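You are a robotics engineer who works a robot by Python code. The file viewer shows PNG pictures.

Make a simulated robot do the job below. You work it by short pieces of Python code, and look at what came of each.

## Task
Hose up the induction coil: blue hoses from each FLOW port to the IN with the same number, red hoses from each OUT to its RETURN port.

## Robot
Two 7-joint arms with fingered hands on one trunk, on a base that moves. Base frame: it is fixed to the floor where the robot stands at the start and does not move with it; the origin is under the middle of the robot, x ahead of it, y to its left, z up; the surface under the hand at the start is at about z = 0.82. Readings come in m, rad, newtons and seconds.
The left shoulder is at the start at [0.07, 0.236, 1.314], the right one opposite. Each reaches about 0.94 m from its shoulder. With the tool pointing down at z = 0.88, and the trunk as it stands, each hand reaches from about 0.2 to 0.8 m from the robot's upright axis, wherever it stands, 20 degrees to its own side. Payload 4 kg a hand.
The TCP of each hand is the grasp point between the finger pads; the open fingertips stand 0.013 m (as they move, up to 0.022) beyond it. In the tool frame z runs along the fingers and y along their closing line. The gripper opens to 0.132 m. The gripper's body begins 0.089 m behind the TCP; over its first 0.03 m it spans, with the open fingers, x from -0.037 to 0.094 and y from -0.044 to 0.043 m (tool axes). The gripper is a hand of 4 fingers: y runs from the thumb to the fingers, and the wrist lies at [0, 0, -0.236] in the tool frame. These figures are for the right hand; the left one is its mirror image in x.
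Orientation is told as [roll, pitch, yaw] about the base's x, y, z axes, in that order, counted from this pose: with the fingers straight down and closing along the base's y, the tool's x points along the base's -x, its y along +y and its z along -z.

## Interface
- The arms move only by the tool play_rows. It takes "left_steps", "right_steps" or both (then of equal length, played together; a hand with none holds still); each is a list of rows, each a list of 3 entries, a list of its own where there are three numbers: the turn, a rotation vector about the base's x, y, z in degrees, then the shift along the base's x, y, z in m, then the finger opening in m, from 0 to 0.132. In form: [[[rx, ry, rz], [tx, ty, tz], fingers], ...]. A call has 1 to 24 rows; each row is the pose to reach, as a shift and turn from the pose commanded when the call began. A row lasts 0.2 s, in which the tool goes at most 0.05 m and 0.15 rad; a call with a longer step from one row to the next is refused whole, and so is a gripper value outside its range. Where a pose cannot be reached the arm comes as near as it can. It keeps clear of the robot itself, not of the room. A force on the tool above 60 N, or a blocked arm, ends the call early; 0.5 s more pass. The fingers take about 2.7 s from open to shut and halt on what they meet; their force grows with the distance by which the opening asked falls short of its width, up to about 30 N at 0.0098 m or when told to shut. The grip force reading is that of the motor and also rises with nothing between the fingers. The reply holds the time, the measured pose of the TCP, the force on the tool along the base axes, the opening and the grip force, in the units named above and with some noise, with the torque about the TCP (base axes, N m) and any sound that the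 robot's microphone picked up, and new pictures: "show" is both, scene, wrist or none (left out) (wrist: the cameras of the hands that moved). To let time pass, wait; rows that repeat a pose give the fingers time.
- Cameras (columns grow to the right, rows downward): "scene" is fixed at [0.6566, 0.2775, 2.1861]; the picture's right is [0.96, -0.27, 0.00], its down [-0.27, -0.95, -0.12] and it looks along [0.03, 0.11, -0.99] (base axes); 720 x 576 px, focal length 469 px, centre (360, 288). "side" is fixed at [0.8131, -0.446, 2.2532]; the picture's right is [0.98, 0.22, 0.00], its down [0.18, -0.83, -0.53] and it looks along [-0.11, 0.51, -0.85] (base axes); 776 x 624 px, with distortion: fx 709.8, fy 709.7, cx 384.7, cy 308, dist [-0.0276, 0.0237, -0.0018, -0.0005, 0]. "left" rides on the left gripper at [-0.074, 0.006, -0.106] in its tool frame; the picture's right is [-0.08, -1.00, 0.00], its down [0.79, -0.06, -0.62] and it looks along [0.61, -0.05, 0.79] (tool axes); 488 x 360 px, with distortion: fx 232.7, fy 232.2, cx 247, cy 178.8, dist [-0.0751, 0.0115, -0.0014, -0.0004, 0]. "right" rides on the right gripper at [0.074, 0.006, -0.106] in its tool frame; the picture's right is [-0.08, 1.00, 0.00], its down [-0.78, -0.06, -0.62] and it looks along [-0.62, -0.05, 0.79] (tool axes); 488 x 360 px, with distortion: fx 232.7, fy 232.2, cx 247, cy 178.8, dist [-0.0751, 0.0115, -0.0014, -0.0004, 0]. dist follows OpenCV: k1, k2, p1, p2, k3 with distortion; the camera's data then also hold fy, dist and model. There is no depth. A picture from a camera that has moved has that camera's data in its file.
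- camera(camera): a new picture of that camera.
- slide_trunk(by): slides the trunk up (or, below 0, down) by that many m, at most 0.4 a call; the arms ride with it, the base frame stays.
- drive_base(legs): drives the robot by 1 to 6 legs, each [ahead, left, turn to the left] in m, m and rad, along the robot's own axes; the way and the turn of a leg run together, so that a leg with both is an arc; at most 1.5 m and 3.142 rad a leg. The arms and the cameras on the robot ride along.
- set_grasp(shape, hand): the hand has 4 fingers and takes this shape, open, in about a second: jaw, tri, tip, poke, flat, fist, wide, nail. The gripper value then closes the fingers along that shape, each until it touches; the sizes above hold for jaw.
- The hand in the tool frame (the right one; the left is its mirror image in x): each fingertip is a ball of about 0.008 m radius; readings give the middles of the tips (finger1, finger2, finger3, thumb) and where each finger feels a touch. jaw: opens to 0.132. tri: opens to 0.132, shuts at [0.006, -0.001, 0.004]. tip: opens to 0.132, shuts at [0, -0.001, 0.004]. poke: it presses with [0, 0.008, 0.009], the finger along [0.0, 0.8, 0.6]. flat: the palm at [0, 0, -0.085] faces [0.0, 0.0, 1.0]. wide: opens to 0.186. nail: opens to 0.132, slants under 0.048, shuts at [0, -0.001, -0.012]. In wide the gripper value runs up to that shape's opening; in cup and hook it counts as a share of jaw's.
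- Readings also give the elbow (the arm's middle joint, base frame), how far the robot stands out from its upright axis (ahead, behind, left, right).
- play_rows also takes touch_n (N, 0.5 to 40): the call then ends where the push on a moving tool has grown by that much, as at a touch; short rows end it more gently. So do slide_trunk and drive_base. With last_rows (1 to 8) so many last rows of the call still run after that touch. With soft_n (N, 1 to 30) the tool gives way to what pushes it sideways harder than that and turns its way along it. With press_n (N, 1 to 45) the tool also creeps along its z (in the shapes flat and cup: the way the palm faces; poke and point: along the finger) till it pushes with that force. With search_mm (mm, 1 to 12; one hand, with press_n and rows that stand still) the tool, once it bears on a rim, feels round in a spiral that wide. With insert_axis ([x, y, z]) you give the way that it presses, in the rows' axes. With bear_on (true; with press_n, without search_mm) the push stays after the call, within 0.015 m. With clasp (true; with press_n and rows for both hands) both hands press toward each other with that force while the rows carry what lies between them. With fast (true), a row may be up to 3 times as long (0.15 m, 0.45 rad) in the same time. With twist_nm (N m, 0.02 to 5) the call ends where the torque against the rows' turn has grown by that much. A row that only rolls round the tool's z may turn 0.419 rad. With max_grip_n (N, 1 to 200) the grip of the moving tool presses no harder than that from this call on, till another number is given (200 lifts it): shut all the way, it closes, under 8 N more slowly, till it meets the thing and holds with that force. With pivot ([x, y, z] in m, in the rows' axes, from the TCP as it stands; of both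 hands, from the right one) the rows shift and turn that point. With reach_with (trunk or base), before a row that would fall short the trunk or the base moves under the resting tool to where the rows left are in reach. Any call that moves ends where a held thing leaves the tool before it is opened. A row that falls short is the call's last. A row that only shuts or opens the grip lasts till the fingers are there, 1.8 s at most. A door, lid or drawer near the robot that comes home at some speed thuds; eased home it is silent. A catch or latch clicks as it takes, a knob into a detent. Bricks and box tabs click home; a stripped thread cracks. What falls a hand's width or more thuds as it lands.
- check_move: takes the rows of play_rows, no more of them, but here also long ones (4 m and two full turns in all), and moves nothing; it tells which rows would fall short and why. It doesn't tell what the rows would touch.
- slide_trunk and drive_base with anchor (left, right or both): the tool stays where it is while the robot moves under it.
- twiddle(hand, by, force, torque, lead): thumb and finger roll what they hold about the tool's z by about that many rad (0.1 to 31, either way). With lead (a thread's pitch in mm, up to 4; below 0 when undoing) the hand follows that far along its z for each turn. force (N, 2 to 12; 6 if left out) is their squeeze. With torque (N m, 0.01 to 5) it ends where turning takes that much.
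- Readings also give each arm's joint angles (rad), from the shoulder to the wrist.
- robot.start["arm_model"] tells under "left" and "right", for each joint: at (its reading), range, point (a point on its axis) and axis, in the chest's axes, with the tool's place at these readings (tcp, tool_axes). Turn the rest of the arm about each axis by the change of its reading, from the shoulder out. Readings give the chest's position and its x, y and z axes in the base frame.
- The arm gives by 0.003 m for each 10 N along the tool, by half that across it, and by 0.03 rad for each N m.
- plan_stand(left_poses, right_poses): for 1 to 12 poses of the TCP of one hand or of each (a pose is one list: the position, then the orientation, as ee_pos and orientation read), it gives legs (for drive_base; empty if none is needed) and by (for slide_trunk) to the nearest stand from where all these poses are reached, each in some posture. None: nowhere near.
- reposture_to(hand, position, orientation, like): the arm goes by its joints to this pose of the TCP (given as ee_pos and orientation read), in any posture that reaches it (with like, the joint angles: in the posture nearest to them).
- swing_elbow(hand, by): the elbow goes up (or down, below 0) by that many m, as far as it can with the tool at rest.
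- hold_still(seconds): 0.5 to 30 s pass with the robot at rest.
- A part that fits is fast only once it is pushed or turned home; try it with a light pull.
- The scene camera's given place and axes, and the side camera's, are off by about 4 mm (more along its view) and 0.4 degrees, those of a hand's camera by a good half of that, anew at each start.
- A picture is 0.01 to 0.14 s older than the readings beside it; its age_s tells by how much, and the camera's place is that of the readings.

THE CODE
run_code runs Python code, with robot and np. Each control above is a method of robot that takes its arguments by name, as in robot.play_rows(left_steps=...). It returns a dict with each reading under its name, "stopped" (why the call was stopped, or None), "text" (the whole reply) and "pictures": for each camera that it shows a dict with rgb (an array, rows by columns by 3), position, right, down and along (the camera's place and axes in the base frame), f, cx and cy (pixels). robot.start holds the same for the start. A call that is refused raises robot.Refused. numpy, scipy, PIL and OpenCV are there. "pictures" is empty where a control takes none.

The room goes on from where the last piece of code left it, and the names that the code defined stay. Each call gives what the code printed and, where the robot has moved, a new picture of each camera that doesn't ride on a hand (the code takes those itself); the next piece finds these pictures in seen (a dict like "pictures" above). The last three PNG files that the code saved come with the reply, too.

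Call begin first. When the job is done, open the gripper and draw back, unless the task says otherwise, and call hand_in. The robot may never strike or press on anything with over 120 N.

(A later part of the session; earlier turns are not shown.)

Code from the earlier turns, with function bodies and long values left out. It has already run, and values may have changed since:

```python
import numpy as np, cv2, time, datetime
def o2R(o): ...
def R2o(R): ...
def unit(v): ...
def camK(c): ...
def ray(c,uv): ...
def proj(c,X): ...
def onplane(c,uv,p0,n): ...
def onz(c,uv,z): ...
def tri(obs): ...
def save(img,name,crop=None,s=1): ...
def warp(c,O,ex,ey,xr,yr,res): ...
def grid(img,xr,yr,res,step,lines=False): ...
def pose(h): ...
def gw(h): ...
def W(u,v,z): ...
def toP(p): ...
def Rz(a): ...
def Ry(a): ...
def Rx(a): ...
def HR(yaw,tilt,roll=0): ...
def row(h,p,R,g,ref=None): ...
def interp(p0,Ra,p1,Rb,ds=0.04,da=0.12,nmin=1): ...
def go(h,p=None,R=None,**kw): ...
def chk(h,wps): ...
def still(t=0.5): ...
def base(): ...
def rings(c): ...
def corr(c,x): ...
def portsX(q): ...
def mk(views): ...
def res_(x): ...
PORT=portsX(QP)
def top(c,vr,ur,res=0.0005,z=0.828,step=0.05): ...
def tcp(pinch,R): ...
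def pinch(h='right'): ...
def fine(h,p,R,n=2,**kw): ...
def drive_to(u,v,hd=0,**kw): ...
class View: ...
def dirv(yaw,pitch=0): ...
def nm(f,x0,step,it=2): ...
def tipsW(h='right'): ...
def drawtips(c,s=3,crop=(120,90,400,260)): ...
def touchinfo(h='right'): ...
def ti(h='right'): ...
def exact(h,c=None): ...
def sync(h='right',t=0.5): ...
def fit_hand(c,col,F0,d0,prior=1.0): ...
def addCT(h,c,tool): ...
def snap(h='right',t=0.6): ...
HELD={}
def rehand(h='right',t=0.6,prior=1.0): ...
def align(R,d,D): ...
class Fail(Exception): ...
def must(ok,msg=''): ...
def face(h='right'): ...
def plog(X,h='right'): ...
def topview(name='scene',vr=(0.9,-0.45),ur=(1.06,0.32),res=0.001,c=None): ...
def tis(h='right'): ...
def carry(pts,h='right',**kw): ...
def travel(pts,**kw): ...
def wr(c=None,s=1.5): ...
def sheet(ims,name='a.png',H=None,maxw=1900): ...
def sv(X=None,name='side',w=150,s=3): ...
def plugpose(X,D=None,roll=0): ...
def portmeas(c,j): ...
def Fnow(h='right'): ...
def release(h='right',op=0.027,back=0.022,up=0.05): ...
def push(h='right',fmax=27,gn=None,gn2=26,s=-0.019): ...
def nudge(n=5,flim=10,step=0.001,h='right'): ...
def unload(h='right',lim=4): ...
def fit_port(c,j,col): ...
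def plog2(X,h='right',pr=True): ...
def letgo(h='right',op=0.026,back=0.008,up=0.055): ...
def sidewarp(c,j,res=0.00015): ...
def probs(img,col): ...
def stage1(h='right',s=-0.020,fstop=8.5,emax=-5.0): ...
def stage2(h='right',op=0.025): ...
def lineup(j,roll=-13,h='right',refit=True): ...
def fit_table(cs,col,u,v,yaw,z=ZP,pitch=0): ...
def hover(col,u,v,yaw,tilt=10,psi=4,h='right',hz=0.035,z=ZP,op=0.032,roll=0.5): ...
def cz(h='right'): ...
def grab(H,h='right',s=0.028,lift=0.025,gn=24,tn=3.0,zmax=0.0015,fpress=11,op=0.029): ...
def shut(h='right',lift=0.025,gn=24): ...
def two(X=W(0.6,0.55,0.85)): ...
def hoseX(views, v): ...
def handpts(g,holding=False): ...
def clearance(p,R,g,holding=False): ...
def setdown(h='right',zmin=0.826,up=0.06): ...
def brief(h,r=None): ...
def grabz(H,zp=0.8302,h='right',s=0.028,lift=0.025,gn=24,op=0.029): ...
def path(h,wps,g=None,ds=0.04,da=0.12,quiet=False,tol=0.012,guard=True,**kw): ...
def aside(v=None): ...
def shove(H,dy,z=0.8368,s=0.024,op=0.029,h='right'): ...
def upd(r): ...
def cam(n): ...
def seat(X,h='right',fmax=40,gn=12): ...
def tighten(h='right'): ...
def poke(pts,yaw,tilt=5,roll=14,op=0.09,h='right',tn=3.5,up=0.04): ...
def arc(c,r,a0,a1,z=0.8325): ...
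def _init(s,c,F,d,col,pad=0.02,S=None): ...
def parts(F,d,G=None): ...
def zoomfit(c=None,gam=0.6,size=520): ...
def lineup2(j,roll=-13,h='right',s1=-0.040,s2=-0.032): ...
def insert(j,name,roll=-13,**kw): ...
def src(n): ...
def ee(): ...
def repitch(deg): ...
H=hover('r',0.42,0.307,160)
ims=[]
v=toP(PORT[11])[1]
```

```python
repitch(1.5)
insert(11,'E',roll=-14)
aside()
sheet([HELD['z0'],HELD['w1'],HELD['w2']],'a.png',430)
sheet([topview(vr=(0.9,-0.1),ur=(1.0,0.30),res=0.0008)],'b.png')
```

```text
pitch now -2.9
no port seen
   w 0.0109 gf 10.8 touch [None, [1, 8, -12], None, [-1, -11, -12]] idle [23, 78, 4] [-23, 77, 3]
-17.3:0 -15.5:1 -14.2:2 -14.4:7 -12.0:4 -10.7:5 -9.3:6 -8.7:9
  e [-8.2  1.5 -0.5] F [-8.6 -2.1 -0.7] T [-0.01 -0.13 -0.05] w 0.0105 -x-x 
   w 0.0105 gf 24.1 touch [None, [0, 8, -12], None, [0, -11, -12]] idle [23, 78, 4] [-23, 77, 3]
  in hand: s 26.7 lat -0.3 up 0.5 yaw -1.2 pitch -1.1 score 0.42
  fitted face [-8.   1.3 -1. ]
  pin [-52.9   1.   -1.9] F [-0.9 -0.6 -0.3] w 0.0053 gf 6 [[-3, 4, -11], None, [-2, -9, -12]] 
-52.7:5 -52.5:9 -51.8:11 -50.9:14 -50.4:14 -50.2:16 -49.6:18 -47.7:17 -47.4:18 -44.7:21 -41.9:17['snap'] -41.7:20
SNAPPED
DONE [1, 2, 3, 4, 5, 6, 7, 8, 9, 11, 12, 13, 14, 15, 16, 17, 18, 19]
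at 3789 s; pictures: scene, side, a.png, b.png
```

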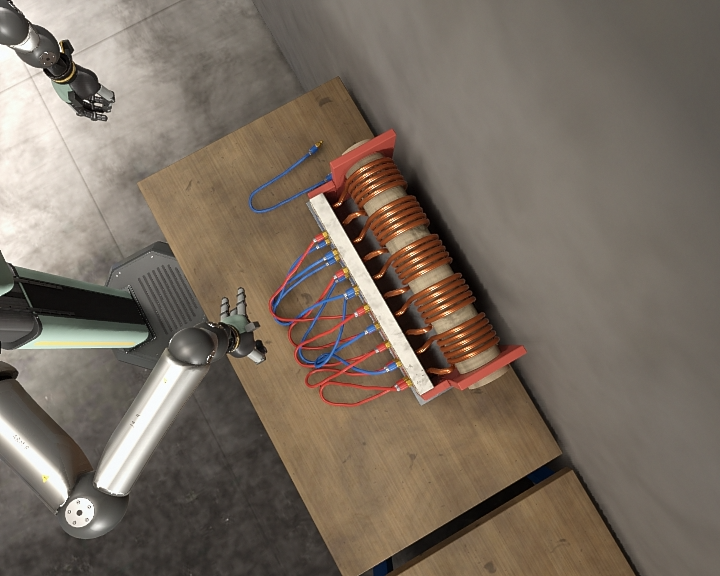

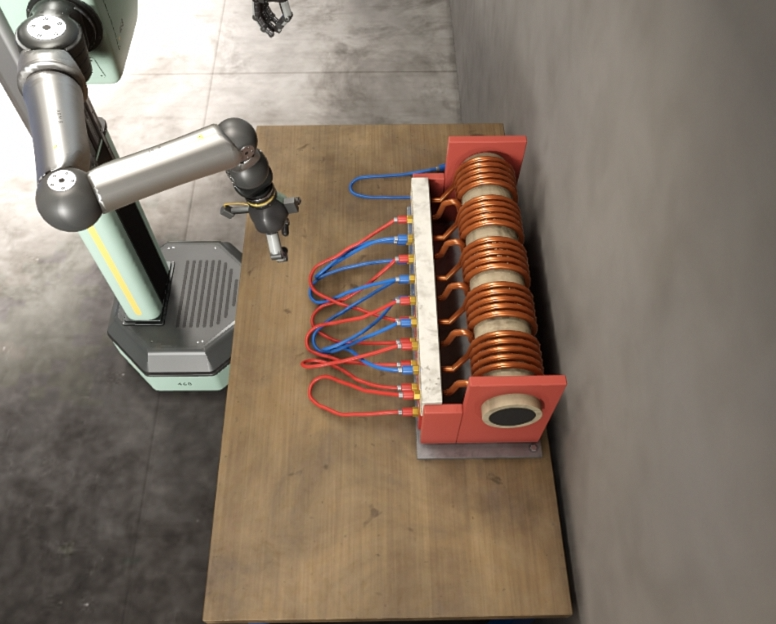

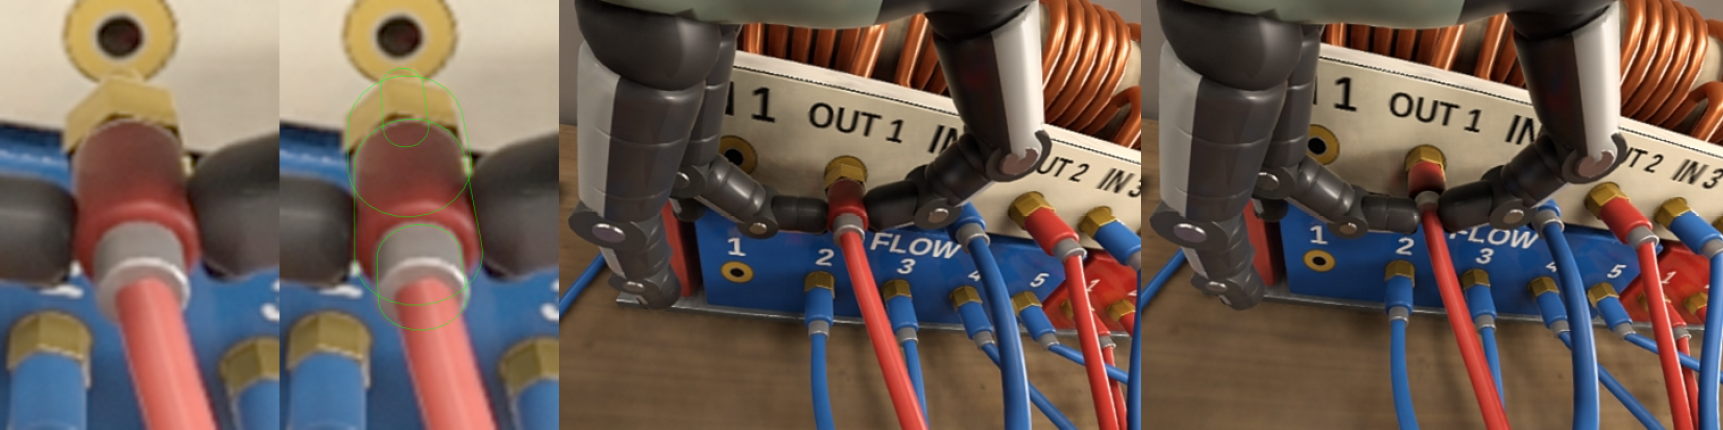

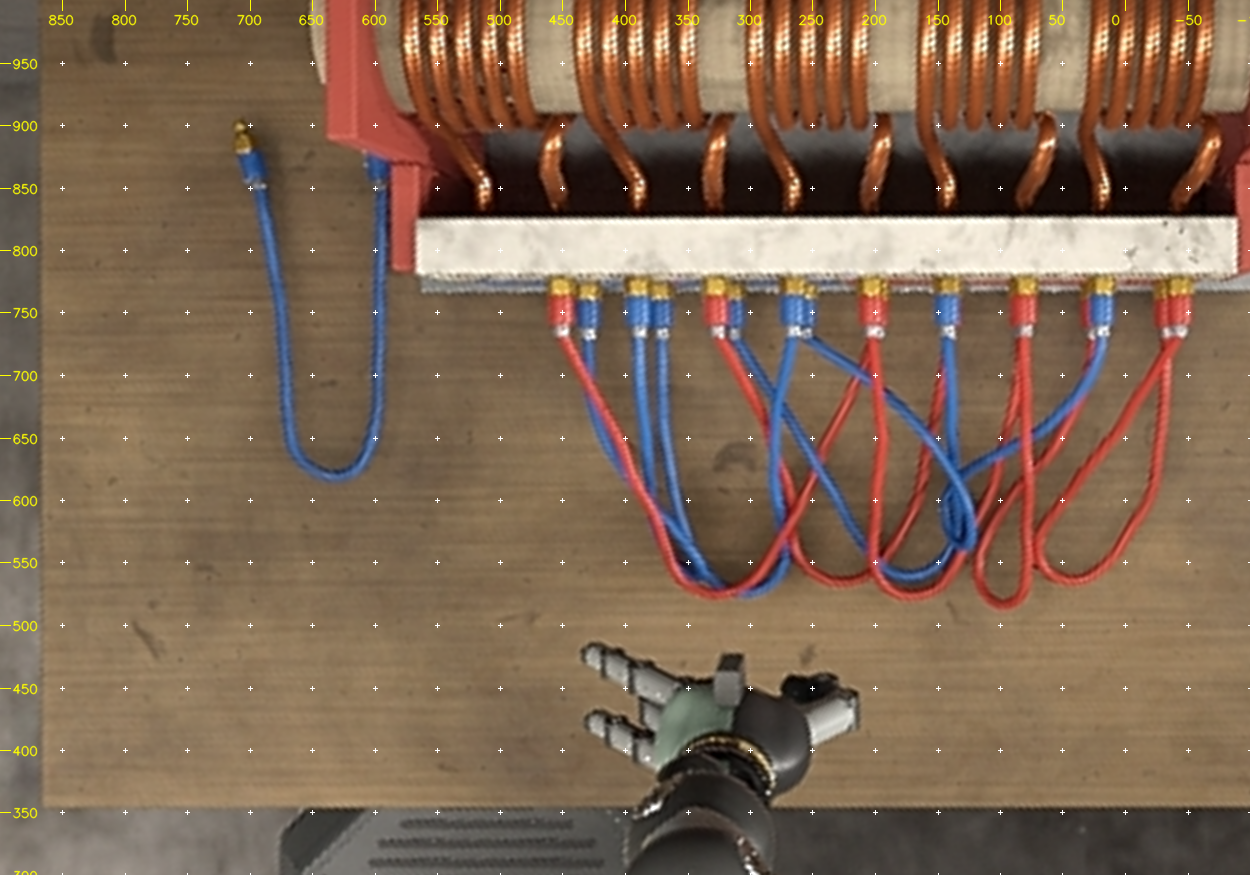

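```python
drive_to(0.04,0.87); sync()
travel([(0.60,0.66,1.0,10,5)],g=0.032)
poke([(0.655,0.634,0.8310),(0.60,0.638,0.8310),(0.43,0.66,0.8310)],10,roll=15)
travel([(0.44,0.68,1.0,10,10),(0.48,0.42,1.08,0,10)],g=0.032)
sheet([topview(vr=(0.9,0.2),ur=(0.95,0.32),res=0.0007)],'b.png')
```

```text
base [0.0418 0.8747] -0.2 None
thumb [-0.0001 -0.0548  0.004 ] fingers above by 0.027
end [0.4335 0.6611 0.8306] True
at 3819 s; pictures: scene, side, b.png
```

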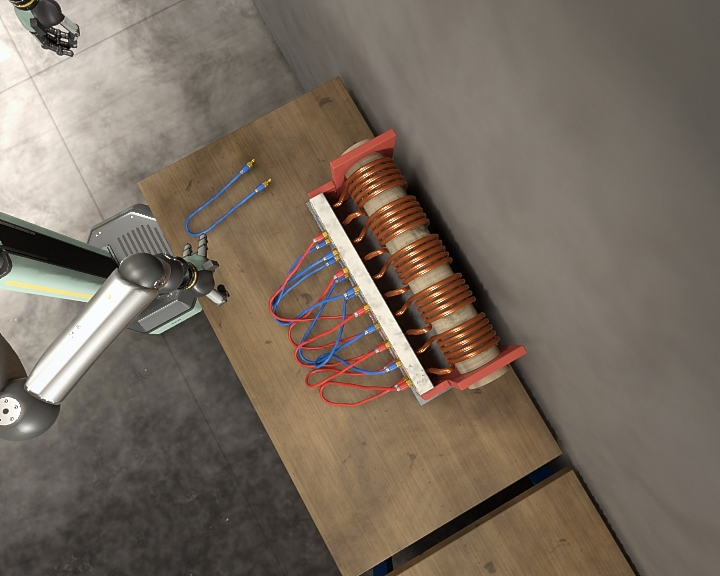

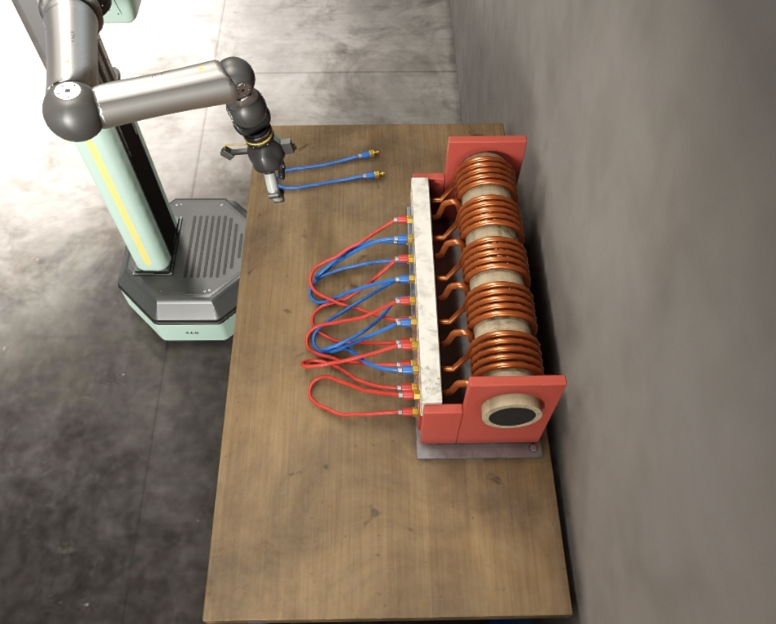

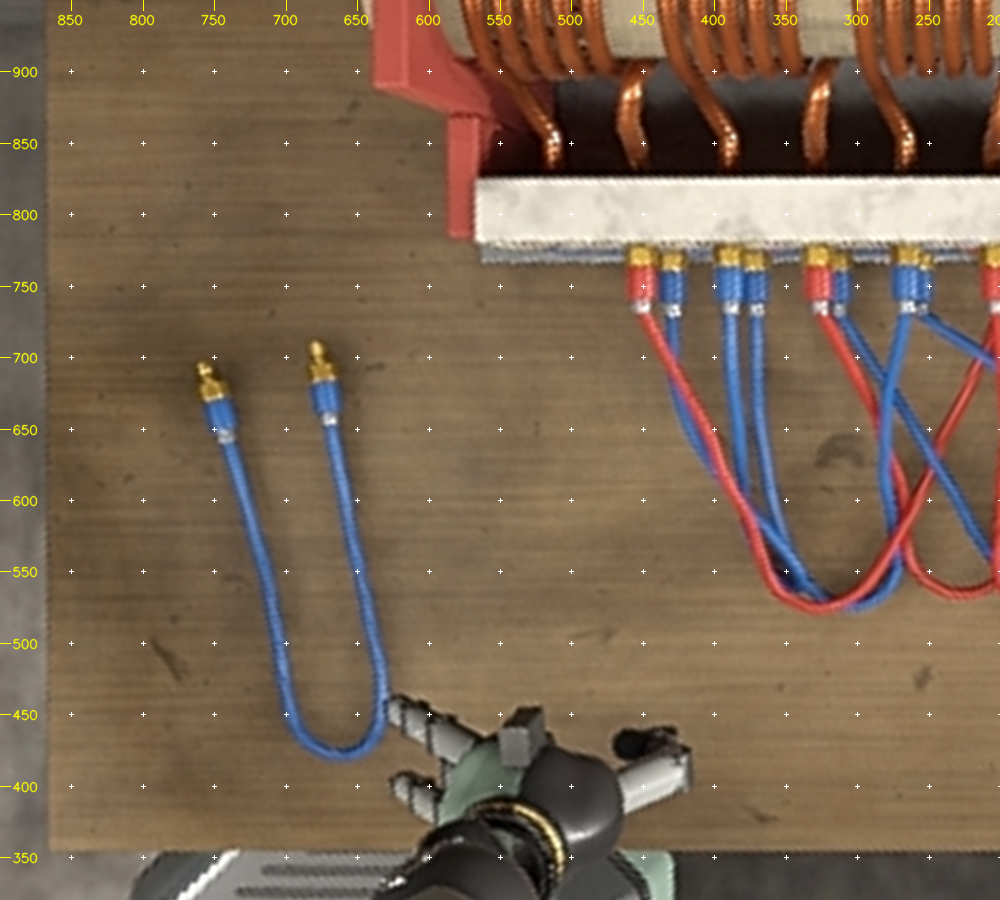

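```python
travel([(0.58,0.73,1.0,10,5)],g=0.032)
poke([(0.625,0.697,0.8312),(0.635,0.575,0.8312)],10,roll=15)
travel([(0.60,0.60,1.0,10,10),(0.48,0.42,1.08,0,10)],g=0.032)
sheet([topview(vr=(0.9,0.2),ur=(0.95,0.32),res=0.0007)],'b.png')
```

```text
thumb [ 0.0002 -0.0545  0.0031] fingers above by 0.026
end [0.6362 0.5767 0.8322] True
at 3842 s; pictures: scene, side, b.png
```

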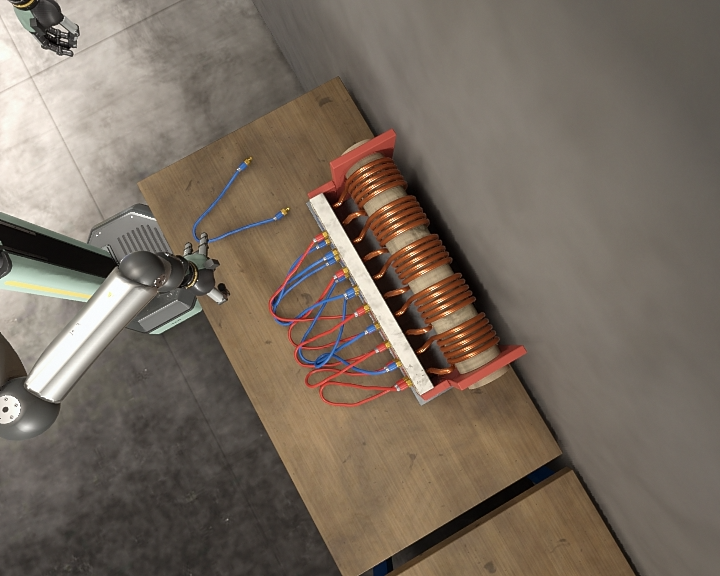

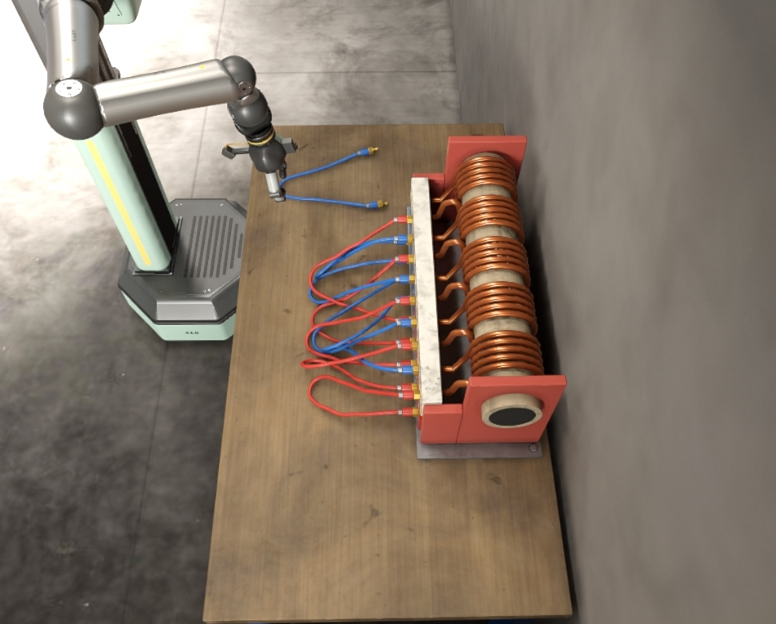

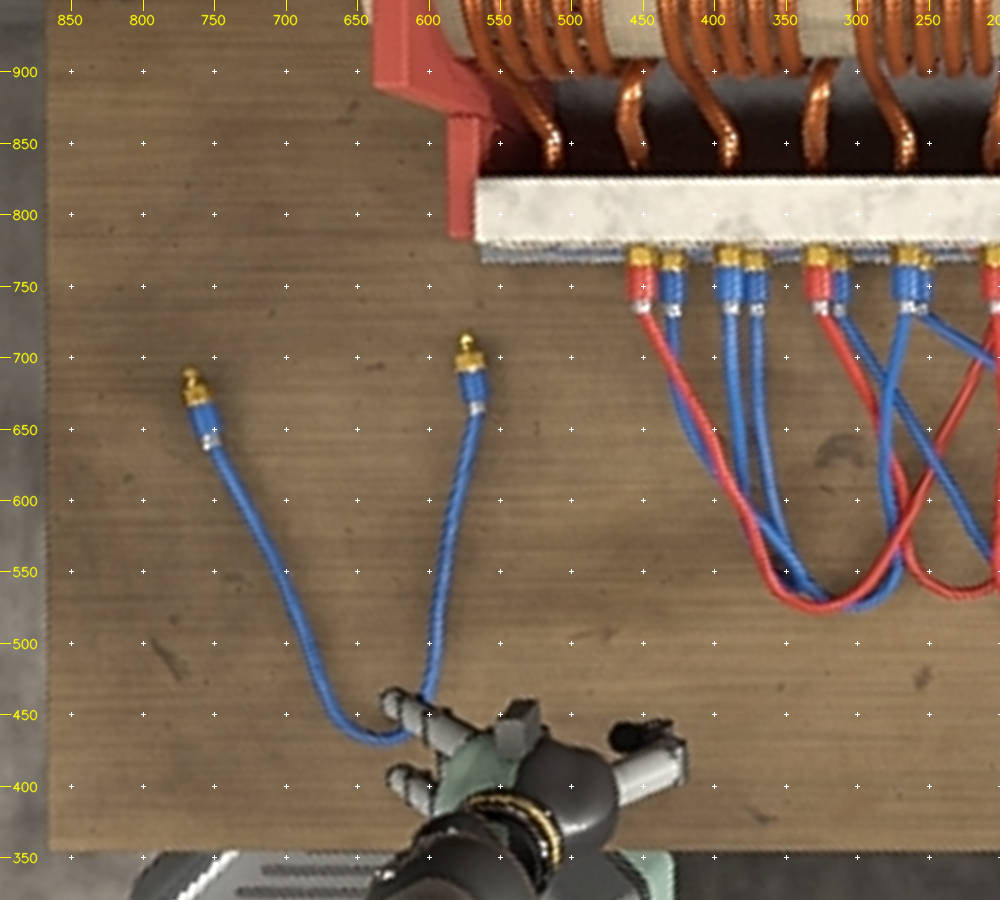

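```python
drive_to(0.04,0.77); sync()
travel([(0.62,0.55,1.0,10,10),(0.67,0.565,0.92,14,10)],g=0.032)
H=hover('b',0.68,0.565,10)
grab(H,gn=24,s=0.0265)
sheet([wr(s=1.2),zoomfit(size=430,gam=0.8)],'a.png',430)
```

```text
base [0.0413 0.7732] -0.7 None
plug [0.6805 0.5667 0.8315] yaw 8.2 pitch 0.0 score 1.11
plug [0.6789 0.5681 0.832 ] yaw 8.5 pitch -1.2 score 1.24
830.7:1.5xx-- 830.7:1.0x--- 829.7:4.2xx-x
   w 0.0169 gf 6.6 touch [[24, 102, -6], [0, 9, -12], None, [1, -12, -9]] idle [23, 102, -13] [-23, 94, -6]
   w 0.0141 gf 10.4 touch [None, [0, 8, -13], None, [0, -10, -11]] idle [23, 78, 3] [-22, 78, 3]
  in hand: s 26.8 lat -0.7 up -0.2 yaw 9.9 pitch -4.5 score 0.65
at 3874 s; pictures: scene, side, a.png
```

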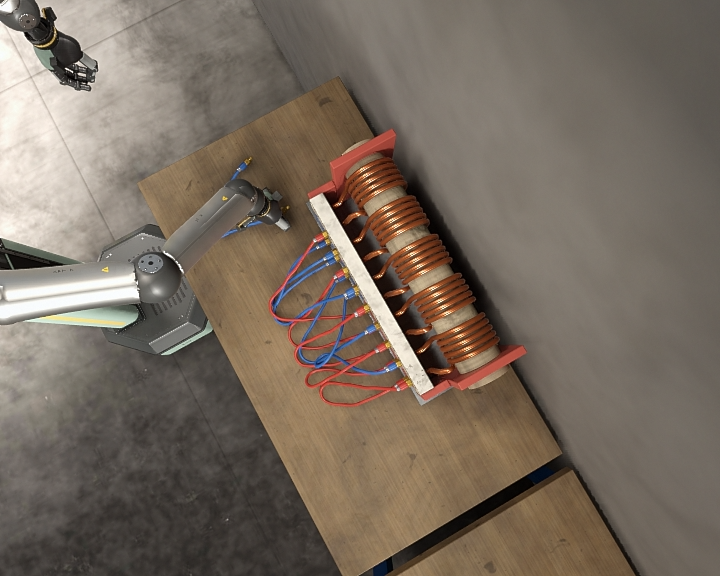

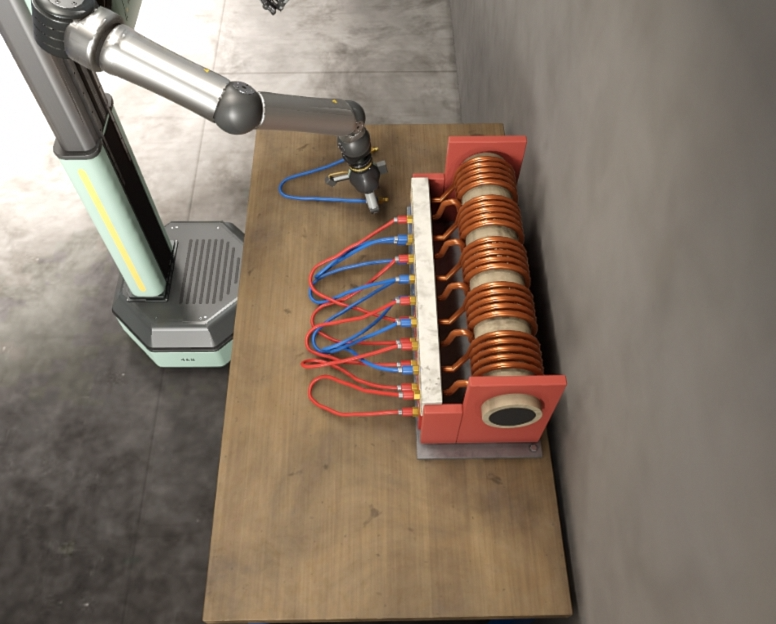

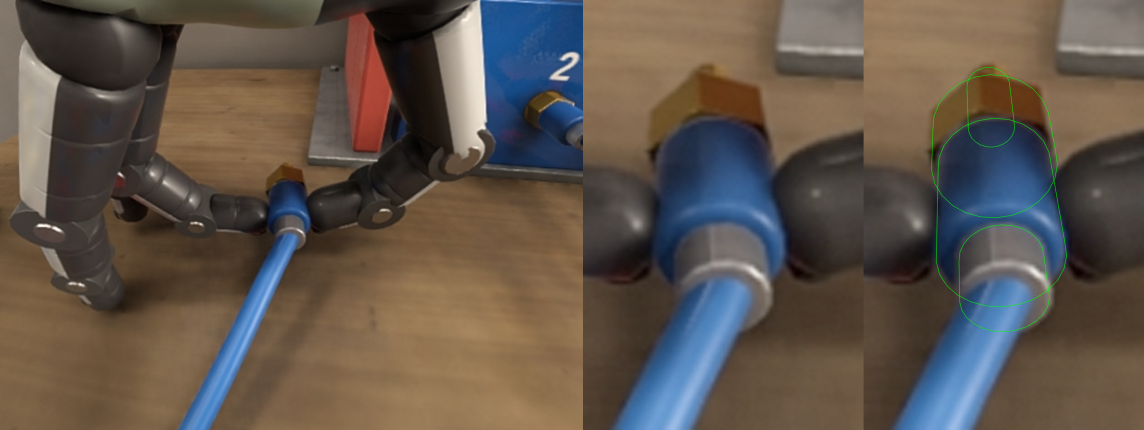

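```python
v=toP(PORT[0])[1]; print(v)
carry([(0.665,0.55,0.885,6,11,-4)],quiet=True,touch_n=5)
rehand(); tis(); z0=zoomfit(size=430,gam=0.8)
carry([(0.682,v+0.015,0.893,4,11,-8)],quiet=True,touch_n=5,ds=0.01); print(Fnow('right'))
sheet([wr(s=1.2),z0,sv(w=130,s=2)],'a.png',430)
```

```text
0.47728805838434385
  in hand: s 25.6 lat 0.1 up 0.2 yaw 2.2 pitch -3.9 score 0.63
   w 0.0129 gf 10.9 touch [None, [0, 9, -11], None, [0, -12, -11]] idle [22, 77, 5] [-23, 76, 4]
[ 0.5651 -0.6486 -0.7   ]
at 3885 s; pictures: scene, side, a.png
```

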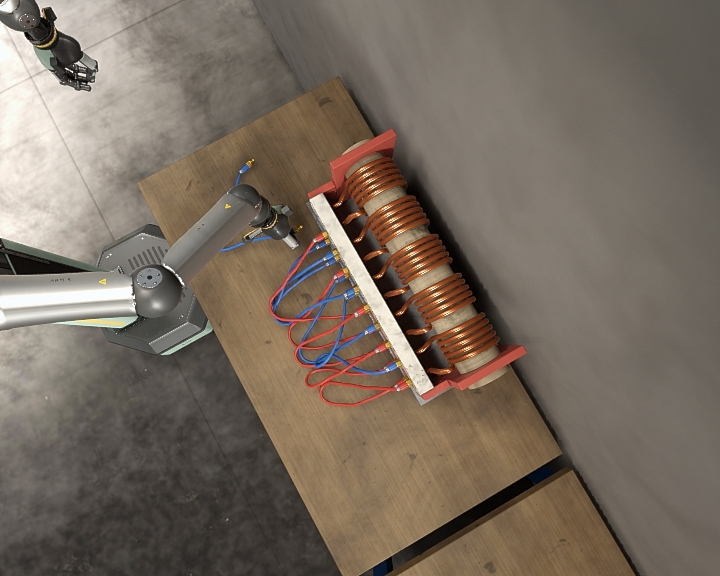

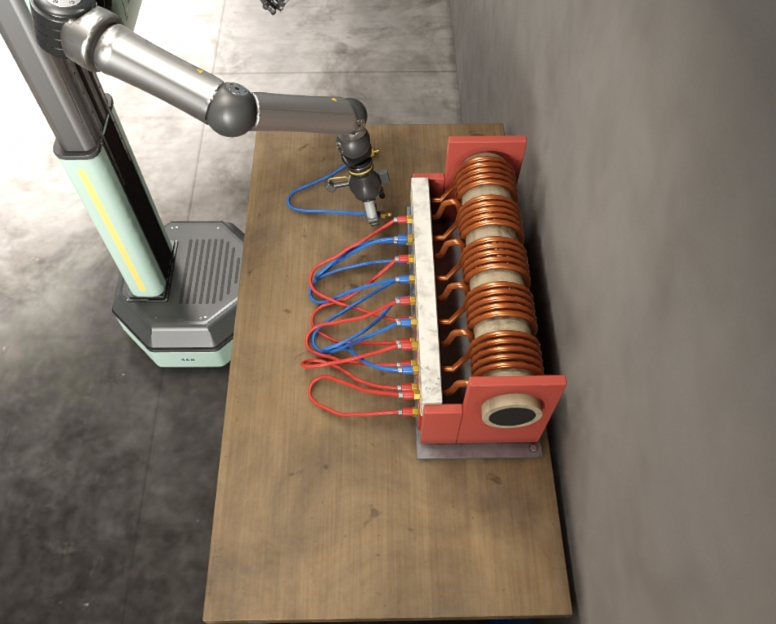

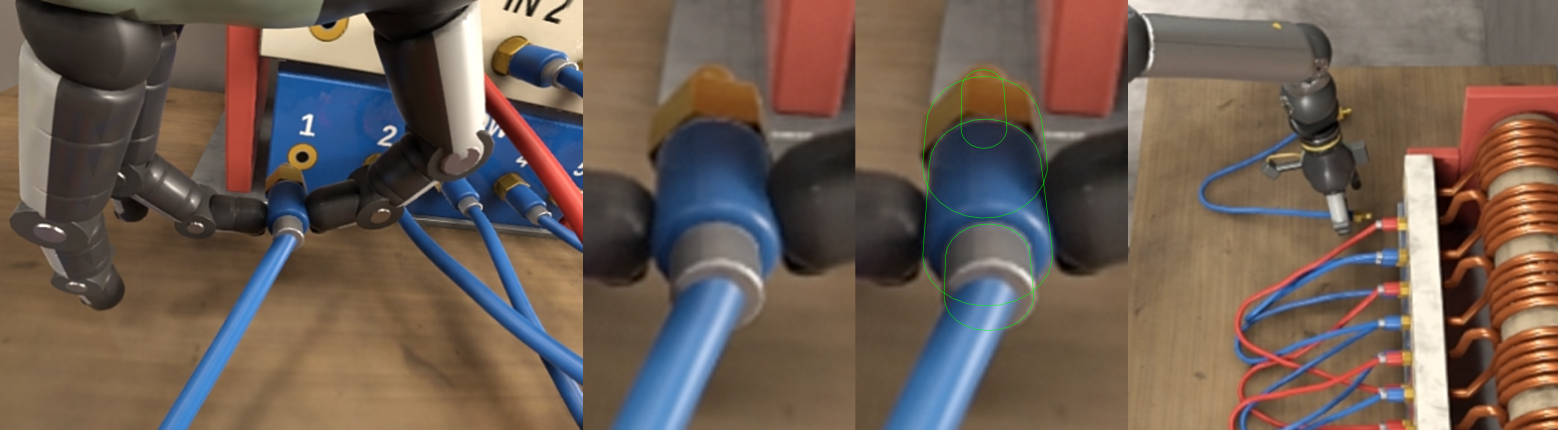

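```python
c=snap('right',0.6); X=portmeas(c,0)
if X is not None:
    off=toP(X)-toP(PORT[0]); print(off*1000)
    if np.abs(off).max()<0.004: PORT[0]=X-W(0.001,-0.0015,-0.001)
repitch(1.0)
try:
    insert(0,'B1a',roll=-12)
    aside()
    sheet([topview(vr=(0.9,-0.1),ur=(1.0,0.30),res=0.0008)],'b.png')
except Fail as e: print('Fail',e); brief('right')
sheet([HELD['z0'],HELD['w1'],wr(s=1.05) if 'w2' not in HELD else HELD['w2']],'a.png',430)
```

```text
pitch now -2.8
  port offset mm [ 1.  -2.7 -1.4] from [0]
   w 0.0131 gf 10.5 touch [None, [0, 8, -14], None, [1, -11, -11]] idle [22, 77, 5] [-23, 76, 4]
-18.9:0 -16.1:0 -15.4:1 -14.3:3 -13.7:3 -12.7:5 -10.4:6 -8.9:6 -8.8:7 -9.1:9
  e [-9.  -1.8 -0.5] F [-9.5  1.2 -0.5] T [-0.   -0.13  0.03] w 0.0125 -x-x 
   w 0.0125 gf 23.4 touch [None, [0, 8, -13], None, [0, -11, -12]] idle [22, 77, 5] [-23, 76, 4]
  in hand: s 27.9 lat 0.2 up -0.2 yaw 2.9 pitch 3.5 score 0.14
  fitted face [-6.8 -0.1  0.9]
  pin [-50.9  -0.2  -0.9] F [-0.4 -0.1 -0.1] w 0.0069 gf 3 [[1, 5, -10], None, [-1, -8, -12]] 
-50.2:3 -49.7:4 -49.7:8 -49.1:9 -48.6:11 -49.2:13 -47.6:17 -47.2:19 -47.3:22 -46.4:26 -46.0:29 -42.4:25['snap']
SNAPPED
DONE [0, 1, 2, 3, 4, 5, 6, 7, 8, 9, 11, 12, 13, 14, 15, 16, 17, 18, 19]
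at 3948 s; pictures: scene, side, b.png, a.png
```

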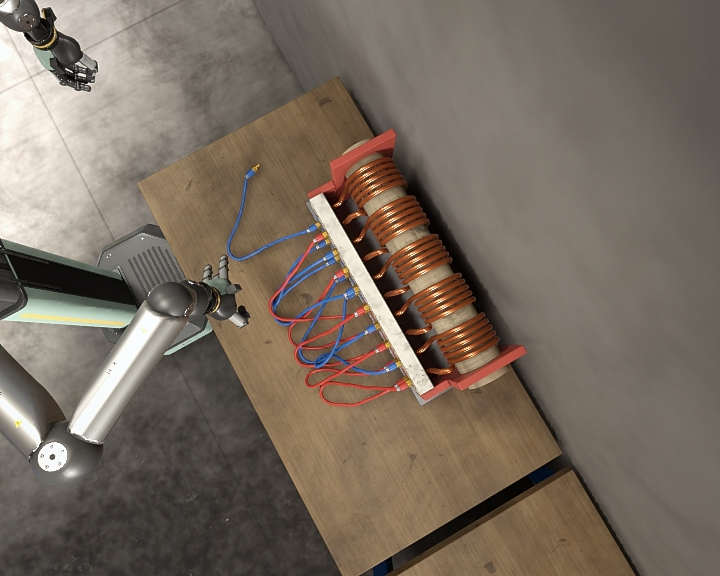

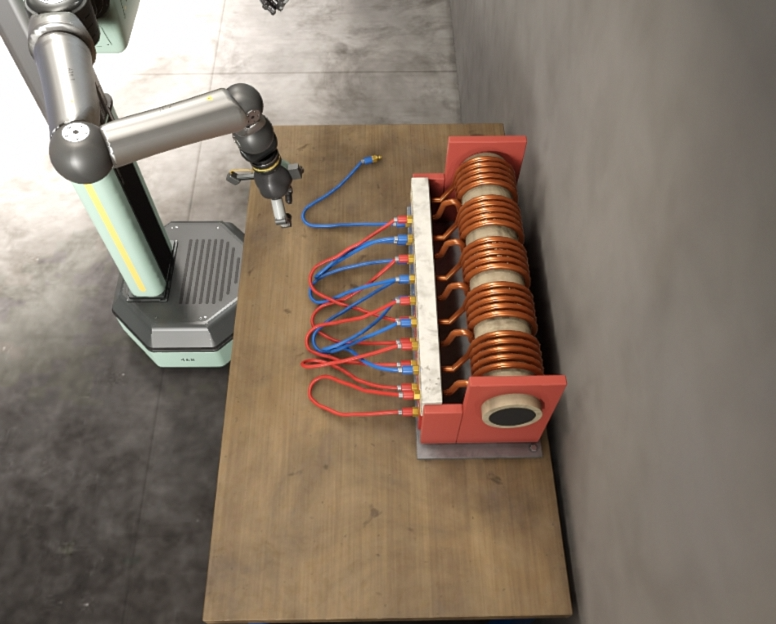

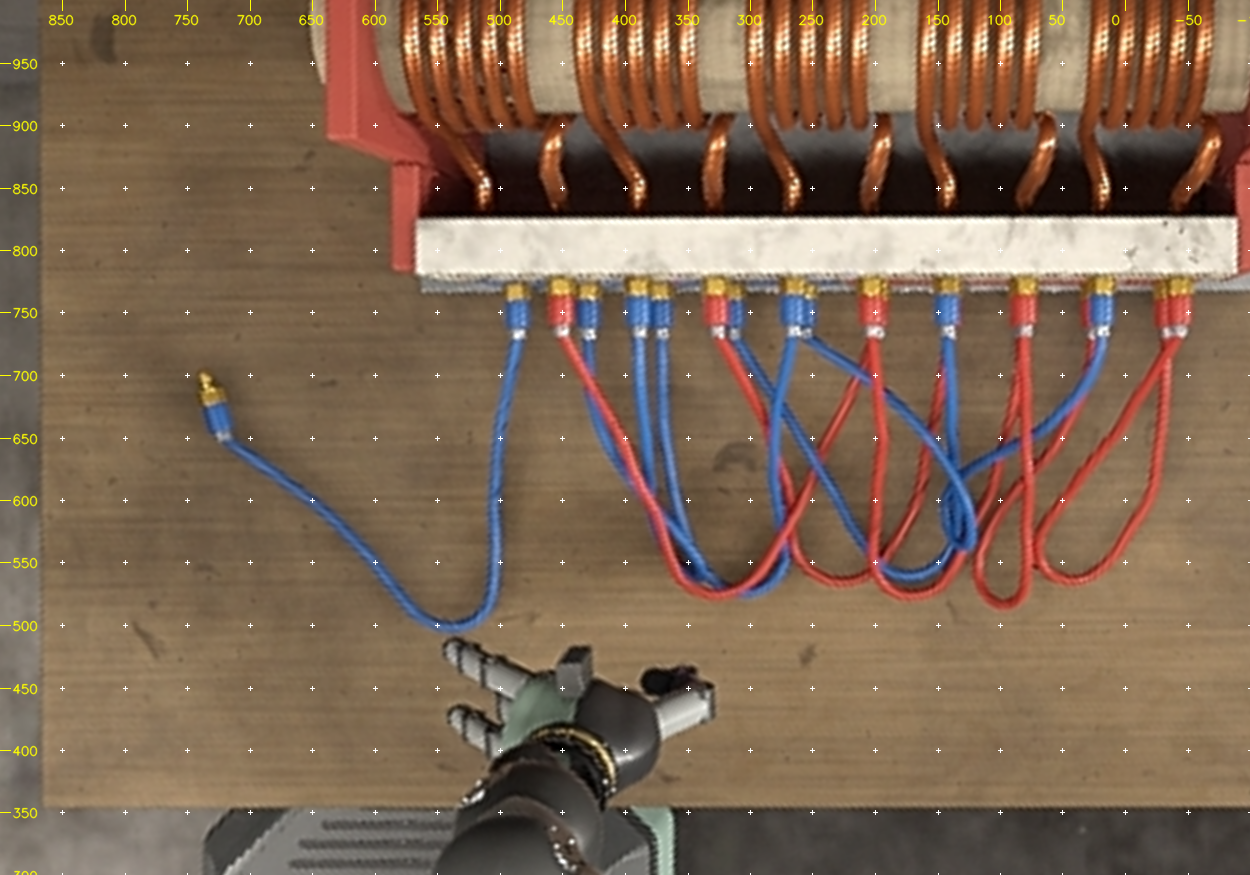

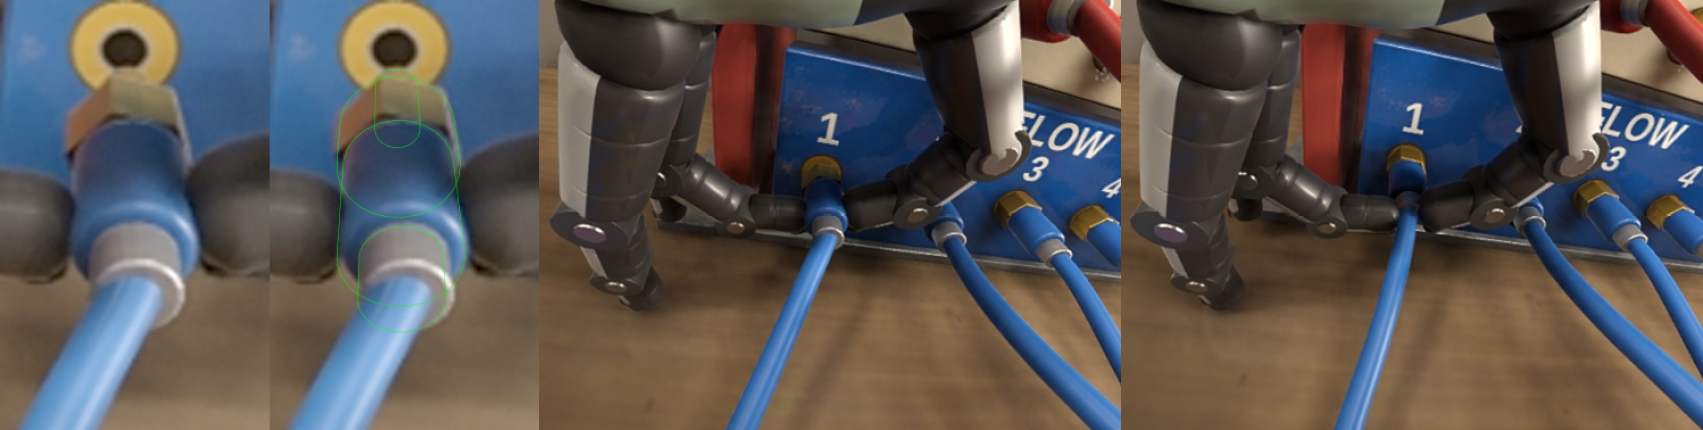

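```python
drive_to(0.04,0.92); sync()
travel([(0.60,0.70,1.0,15,10),(0.66,0.72,0.92,21,10)],g=0.032)
H=hover('b',0.666,0.722,17)
grab(H,gn=24,s=0.0265)
sheet([wr(s=1.2),zoomfit(size=430,gam=0.8)],'a.png',430)
```

```text
base [0.0411 0.9185] -0.2 None
plug [0.6644 0.7248 0.8316] yaw 16.7 pitch -0.3 score 1.15
plug [0.6655 0.7246 0.8317] yaw 16.9 pitch -0.4 score 1.19
829.8:0.6x--- 829.6:1.9xx-x 829.6:4.9xx-x
   w 0.0155 gf 7.5 touch [[24, 101, -6], [0, 7, -13], None, [0, -11, -12]] idle [22, 102, -11] [-24, 96, -7]
   w 0.0125 gf 10.0 touch [None, [0, 7, -12], None, [0, -12, -12]] idle [23, 84, 2] [-23, 84, 2]
  in hand: s 26.8 lat -0.7 up 0.8 yaw 18.8 pitch -2.5 score 0.70
at 3978 s; pictures: scene, side, a.png
```

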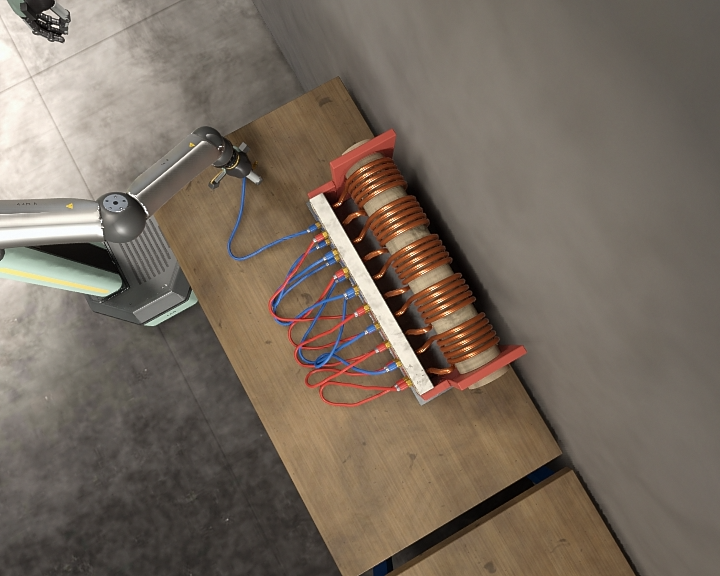

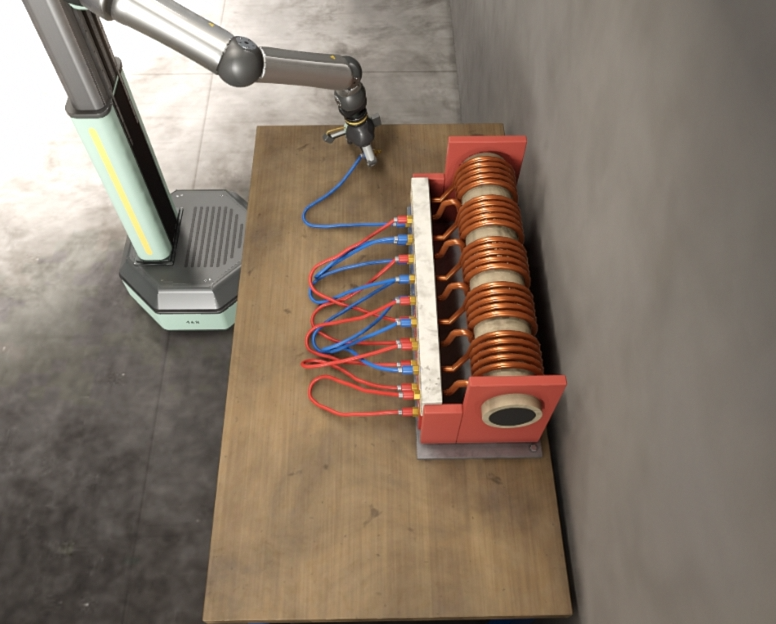

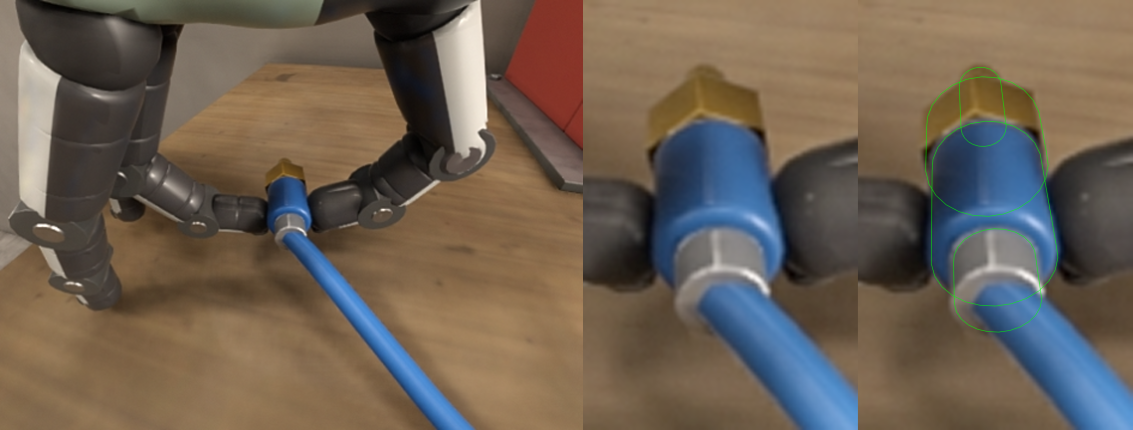

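```python
v=toP(PORT[10])[1]; print(v)
carry([(0.655,0.70,0.90,15,10),(0.65,0.62,0.96,8,11,-3)],quiet=True,touch_n=5)
drive_to(0.04,0.73,anchor='right'); sync()
rehand(); z0=zoomfit(size=430,gam=0.8)
carry([(0.66,0.53,0.985,4,11,-6),(0.672,v+0.018,0.987,4,11,-8)],quiet=True,touch_n=5,ds=0.012)
c=rehand(); tis(); print(Fnow('right')); X=portmeas(c,10)
sheet([wr(s=1.2),z0,zoomfit(size=430)],'a.png',430)
```

```text
0.4772880583843438
base [0.0385 0.7266] 0.0 None
  in hand: s 26.4 lat -0.3 up 0.7 yaw 6.3 pitch -1.4 score 0.69
  in hand: s 26.8 lat -0.2 up 0.5 yaw 2.2 pitch -2.1 score 0.32
   w 0.0120 gf 10.9 touch [None, [0, 7, -11], None, [0, -11, -12]] idle [23, 78, 4] [-23, 78, 4]
[-0.1598 -0.0236 -0.94  ]
at 4004 s; pictures: scene, side, a.png
```

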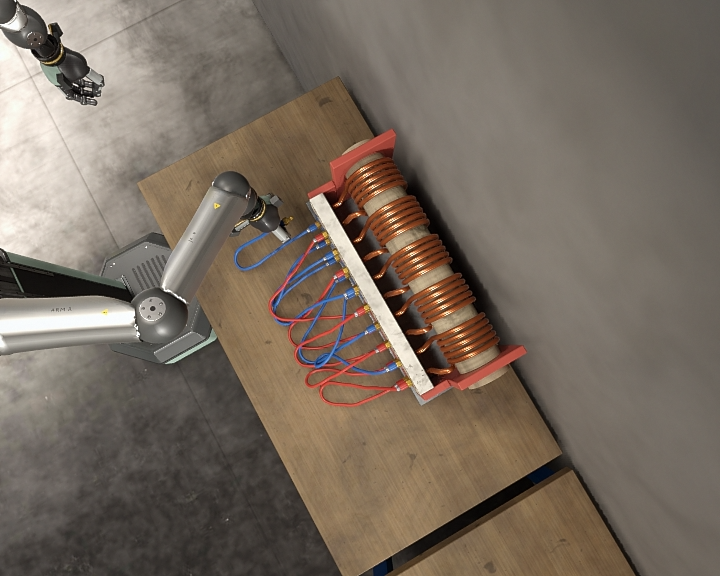

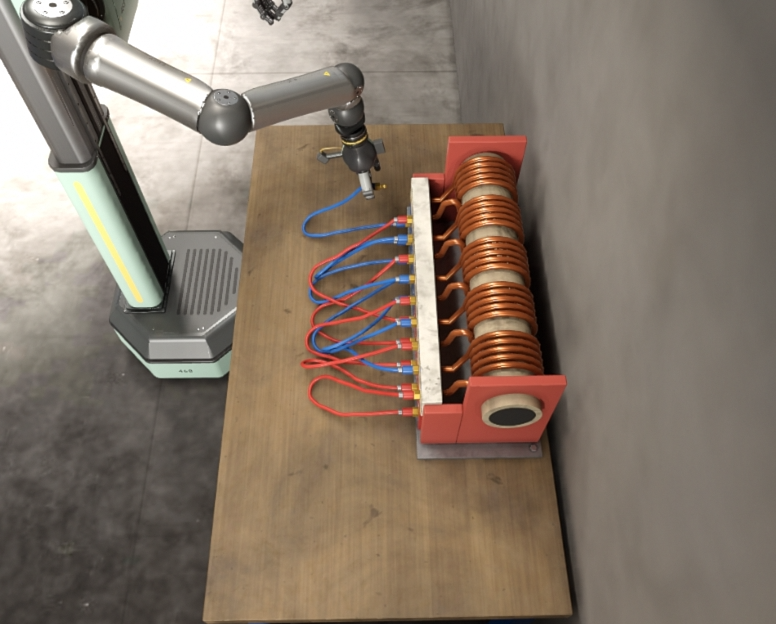

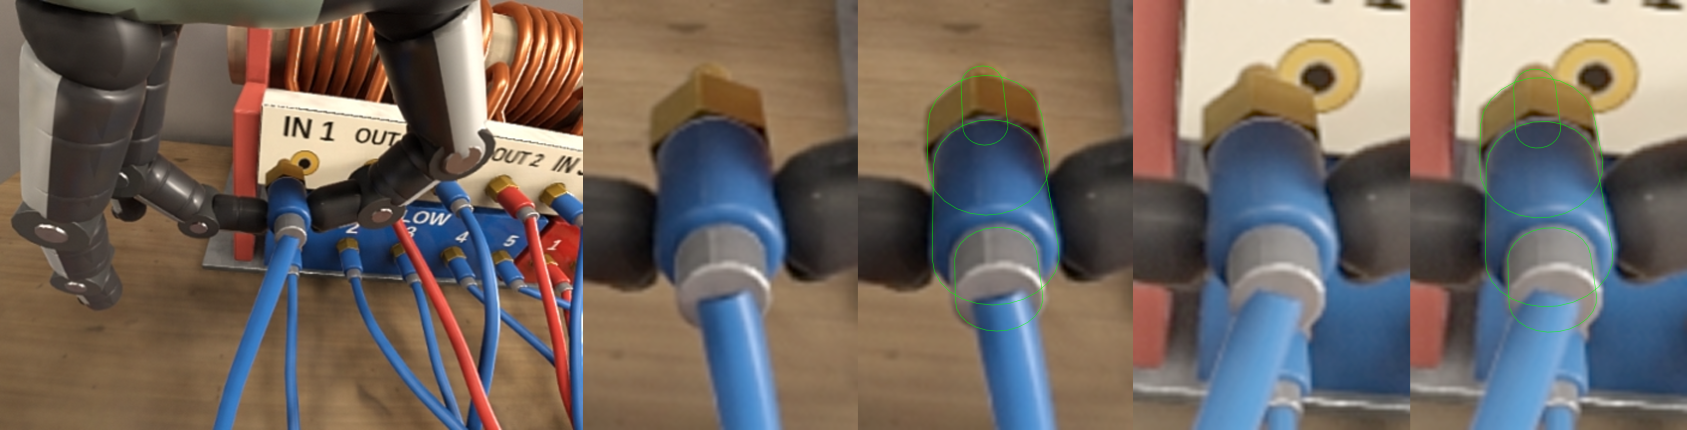

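```python
carry([(0.69,v+0.014,0.962,4,11,-12)],quiet=True,touch_n=5,ds=0.01)
c=snap('right',0.8); X=portmeas(c,10); w0=wr(c,1.05)
if X is not None:
    off=toP(X)-toP(PORT[10]); print(off*1000)
    if np.abs(off).max()<0.004: PORT[10]=X-W(0.001,-0.0015,-0.001)
repitch(1.0)
try:
    insert(10,'B1b',roll=-14)
    aside()
    sheet([topview(vr=(0.9,-0.1),ur=(1.0,0.30),res=0.0008)],'b.png')
except Fail as e: print('Fail',e); brief('right')
sheet([w0,HELD['w1'],wr(s=1.05) if 'w2' not in HELD else HELD['w2']],'a.png',430)
```

```text
port offset mm [ 1.  -2.  -2.8] from [10]
[ 1.     -2.0216 -2.7936]
pitch now -0.8
no port seen
   w 0.0120 gf 10.3 touch [None, [0, 8, -12], None, [0, -12, -12]] idle [23, 78, 4] [-23, 78, 4]
-19.6:1 -17.8:1 -16.9:-1 -15.3:-1 -13.1:1 -12.0:2 -11.5:5 -10.7:6 -6.9:4 -6.3:6 -6.2:8 -5.3:7 -4.7:10
  e [-5.3 -0.1 -1.2] F [-9.9 -0.5 -0.5] T [ 0.01 -0.17  0.03] w 0.0117 -x-x 
   w 0.0117 gf 24.2 touch [None, [0, 7, -13], None, [0, -11, -13]] idle [23, 78, 4] [-23, 78, 4]
  in hand: s 26.6 lat -0.2 up 1.1 yaw 0.2 pitch 2.4 score 0.47
  fitted face [-5.4  0.2  0.6]
  pin [-48.3  -0.   -2.5] F [-1.5 -0.7  0.4] w 0.0066 gf 3 [[-1, 4, -13], None, [-3, -11, -11]] 
-48.1:3 -48.0:4 -47.8:6 -48.4:11 -47.3:14 -46.7:15 -45.4:16 -46.0:19 -42.8:16['snap'] -42.8:16 -42.6:18 -42.2:22
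SNAPPED
DONE [0, 1, 2, 3, 4, 5, 6, 7, 8, 9, 10, 11, 12, 13, 14, 15, 16, 17, 18, 19]
at 4072 s; pictures: scene, side, b.png, a.png
```

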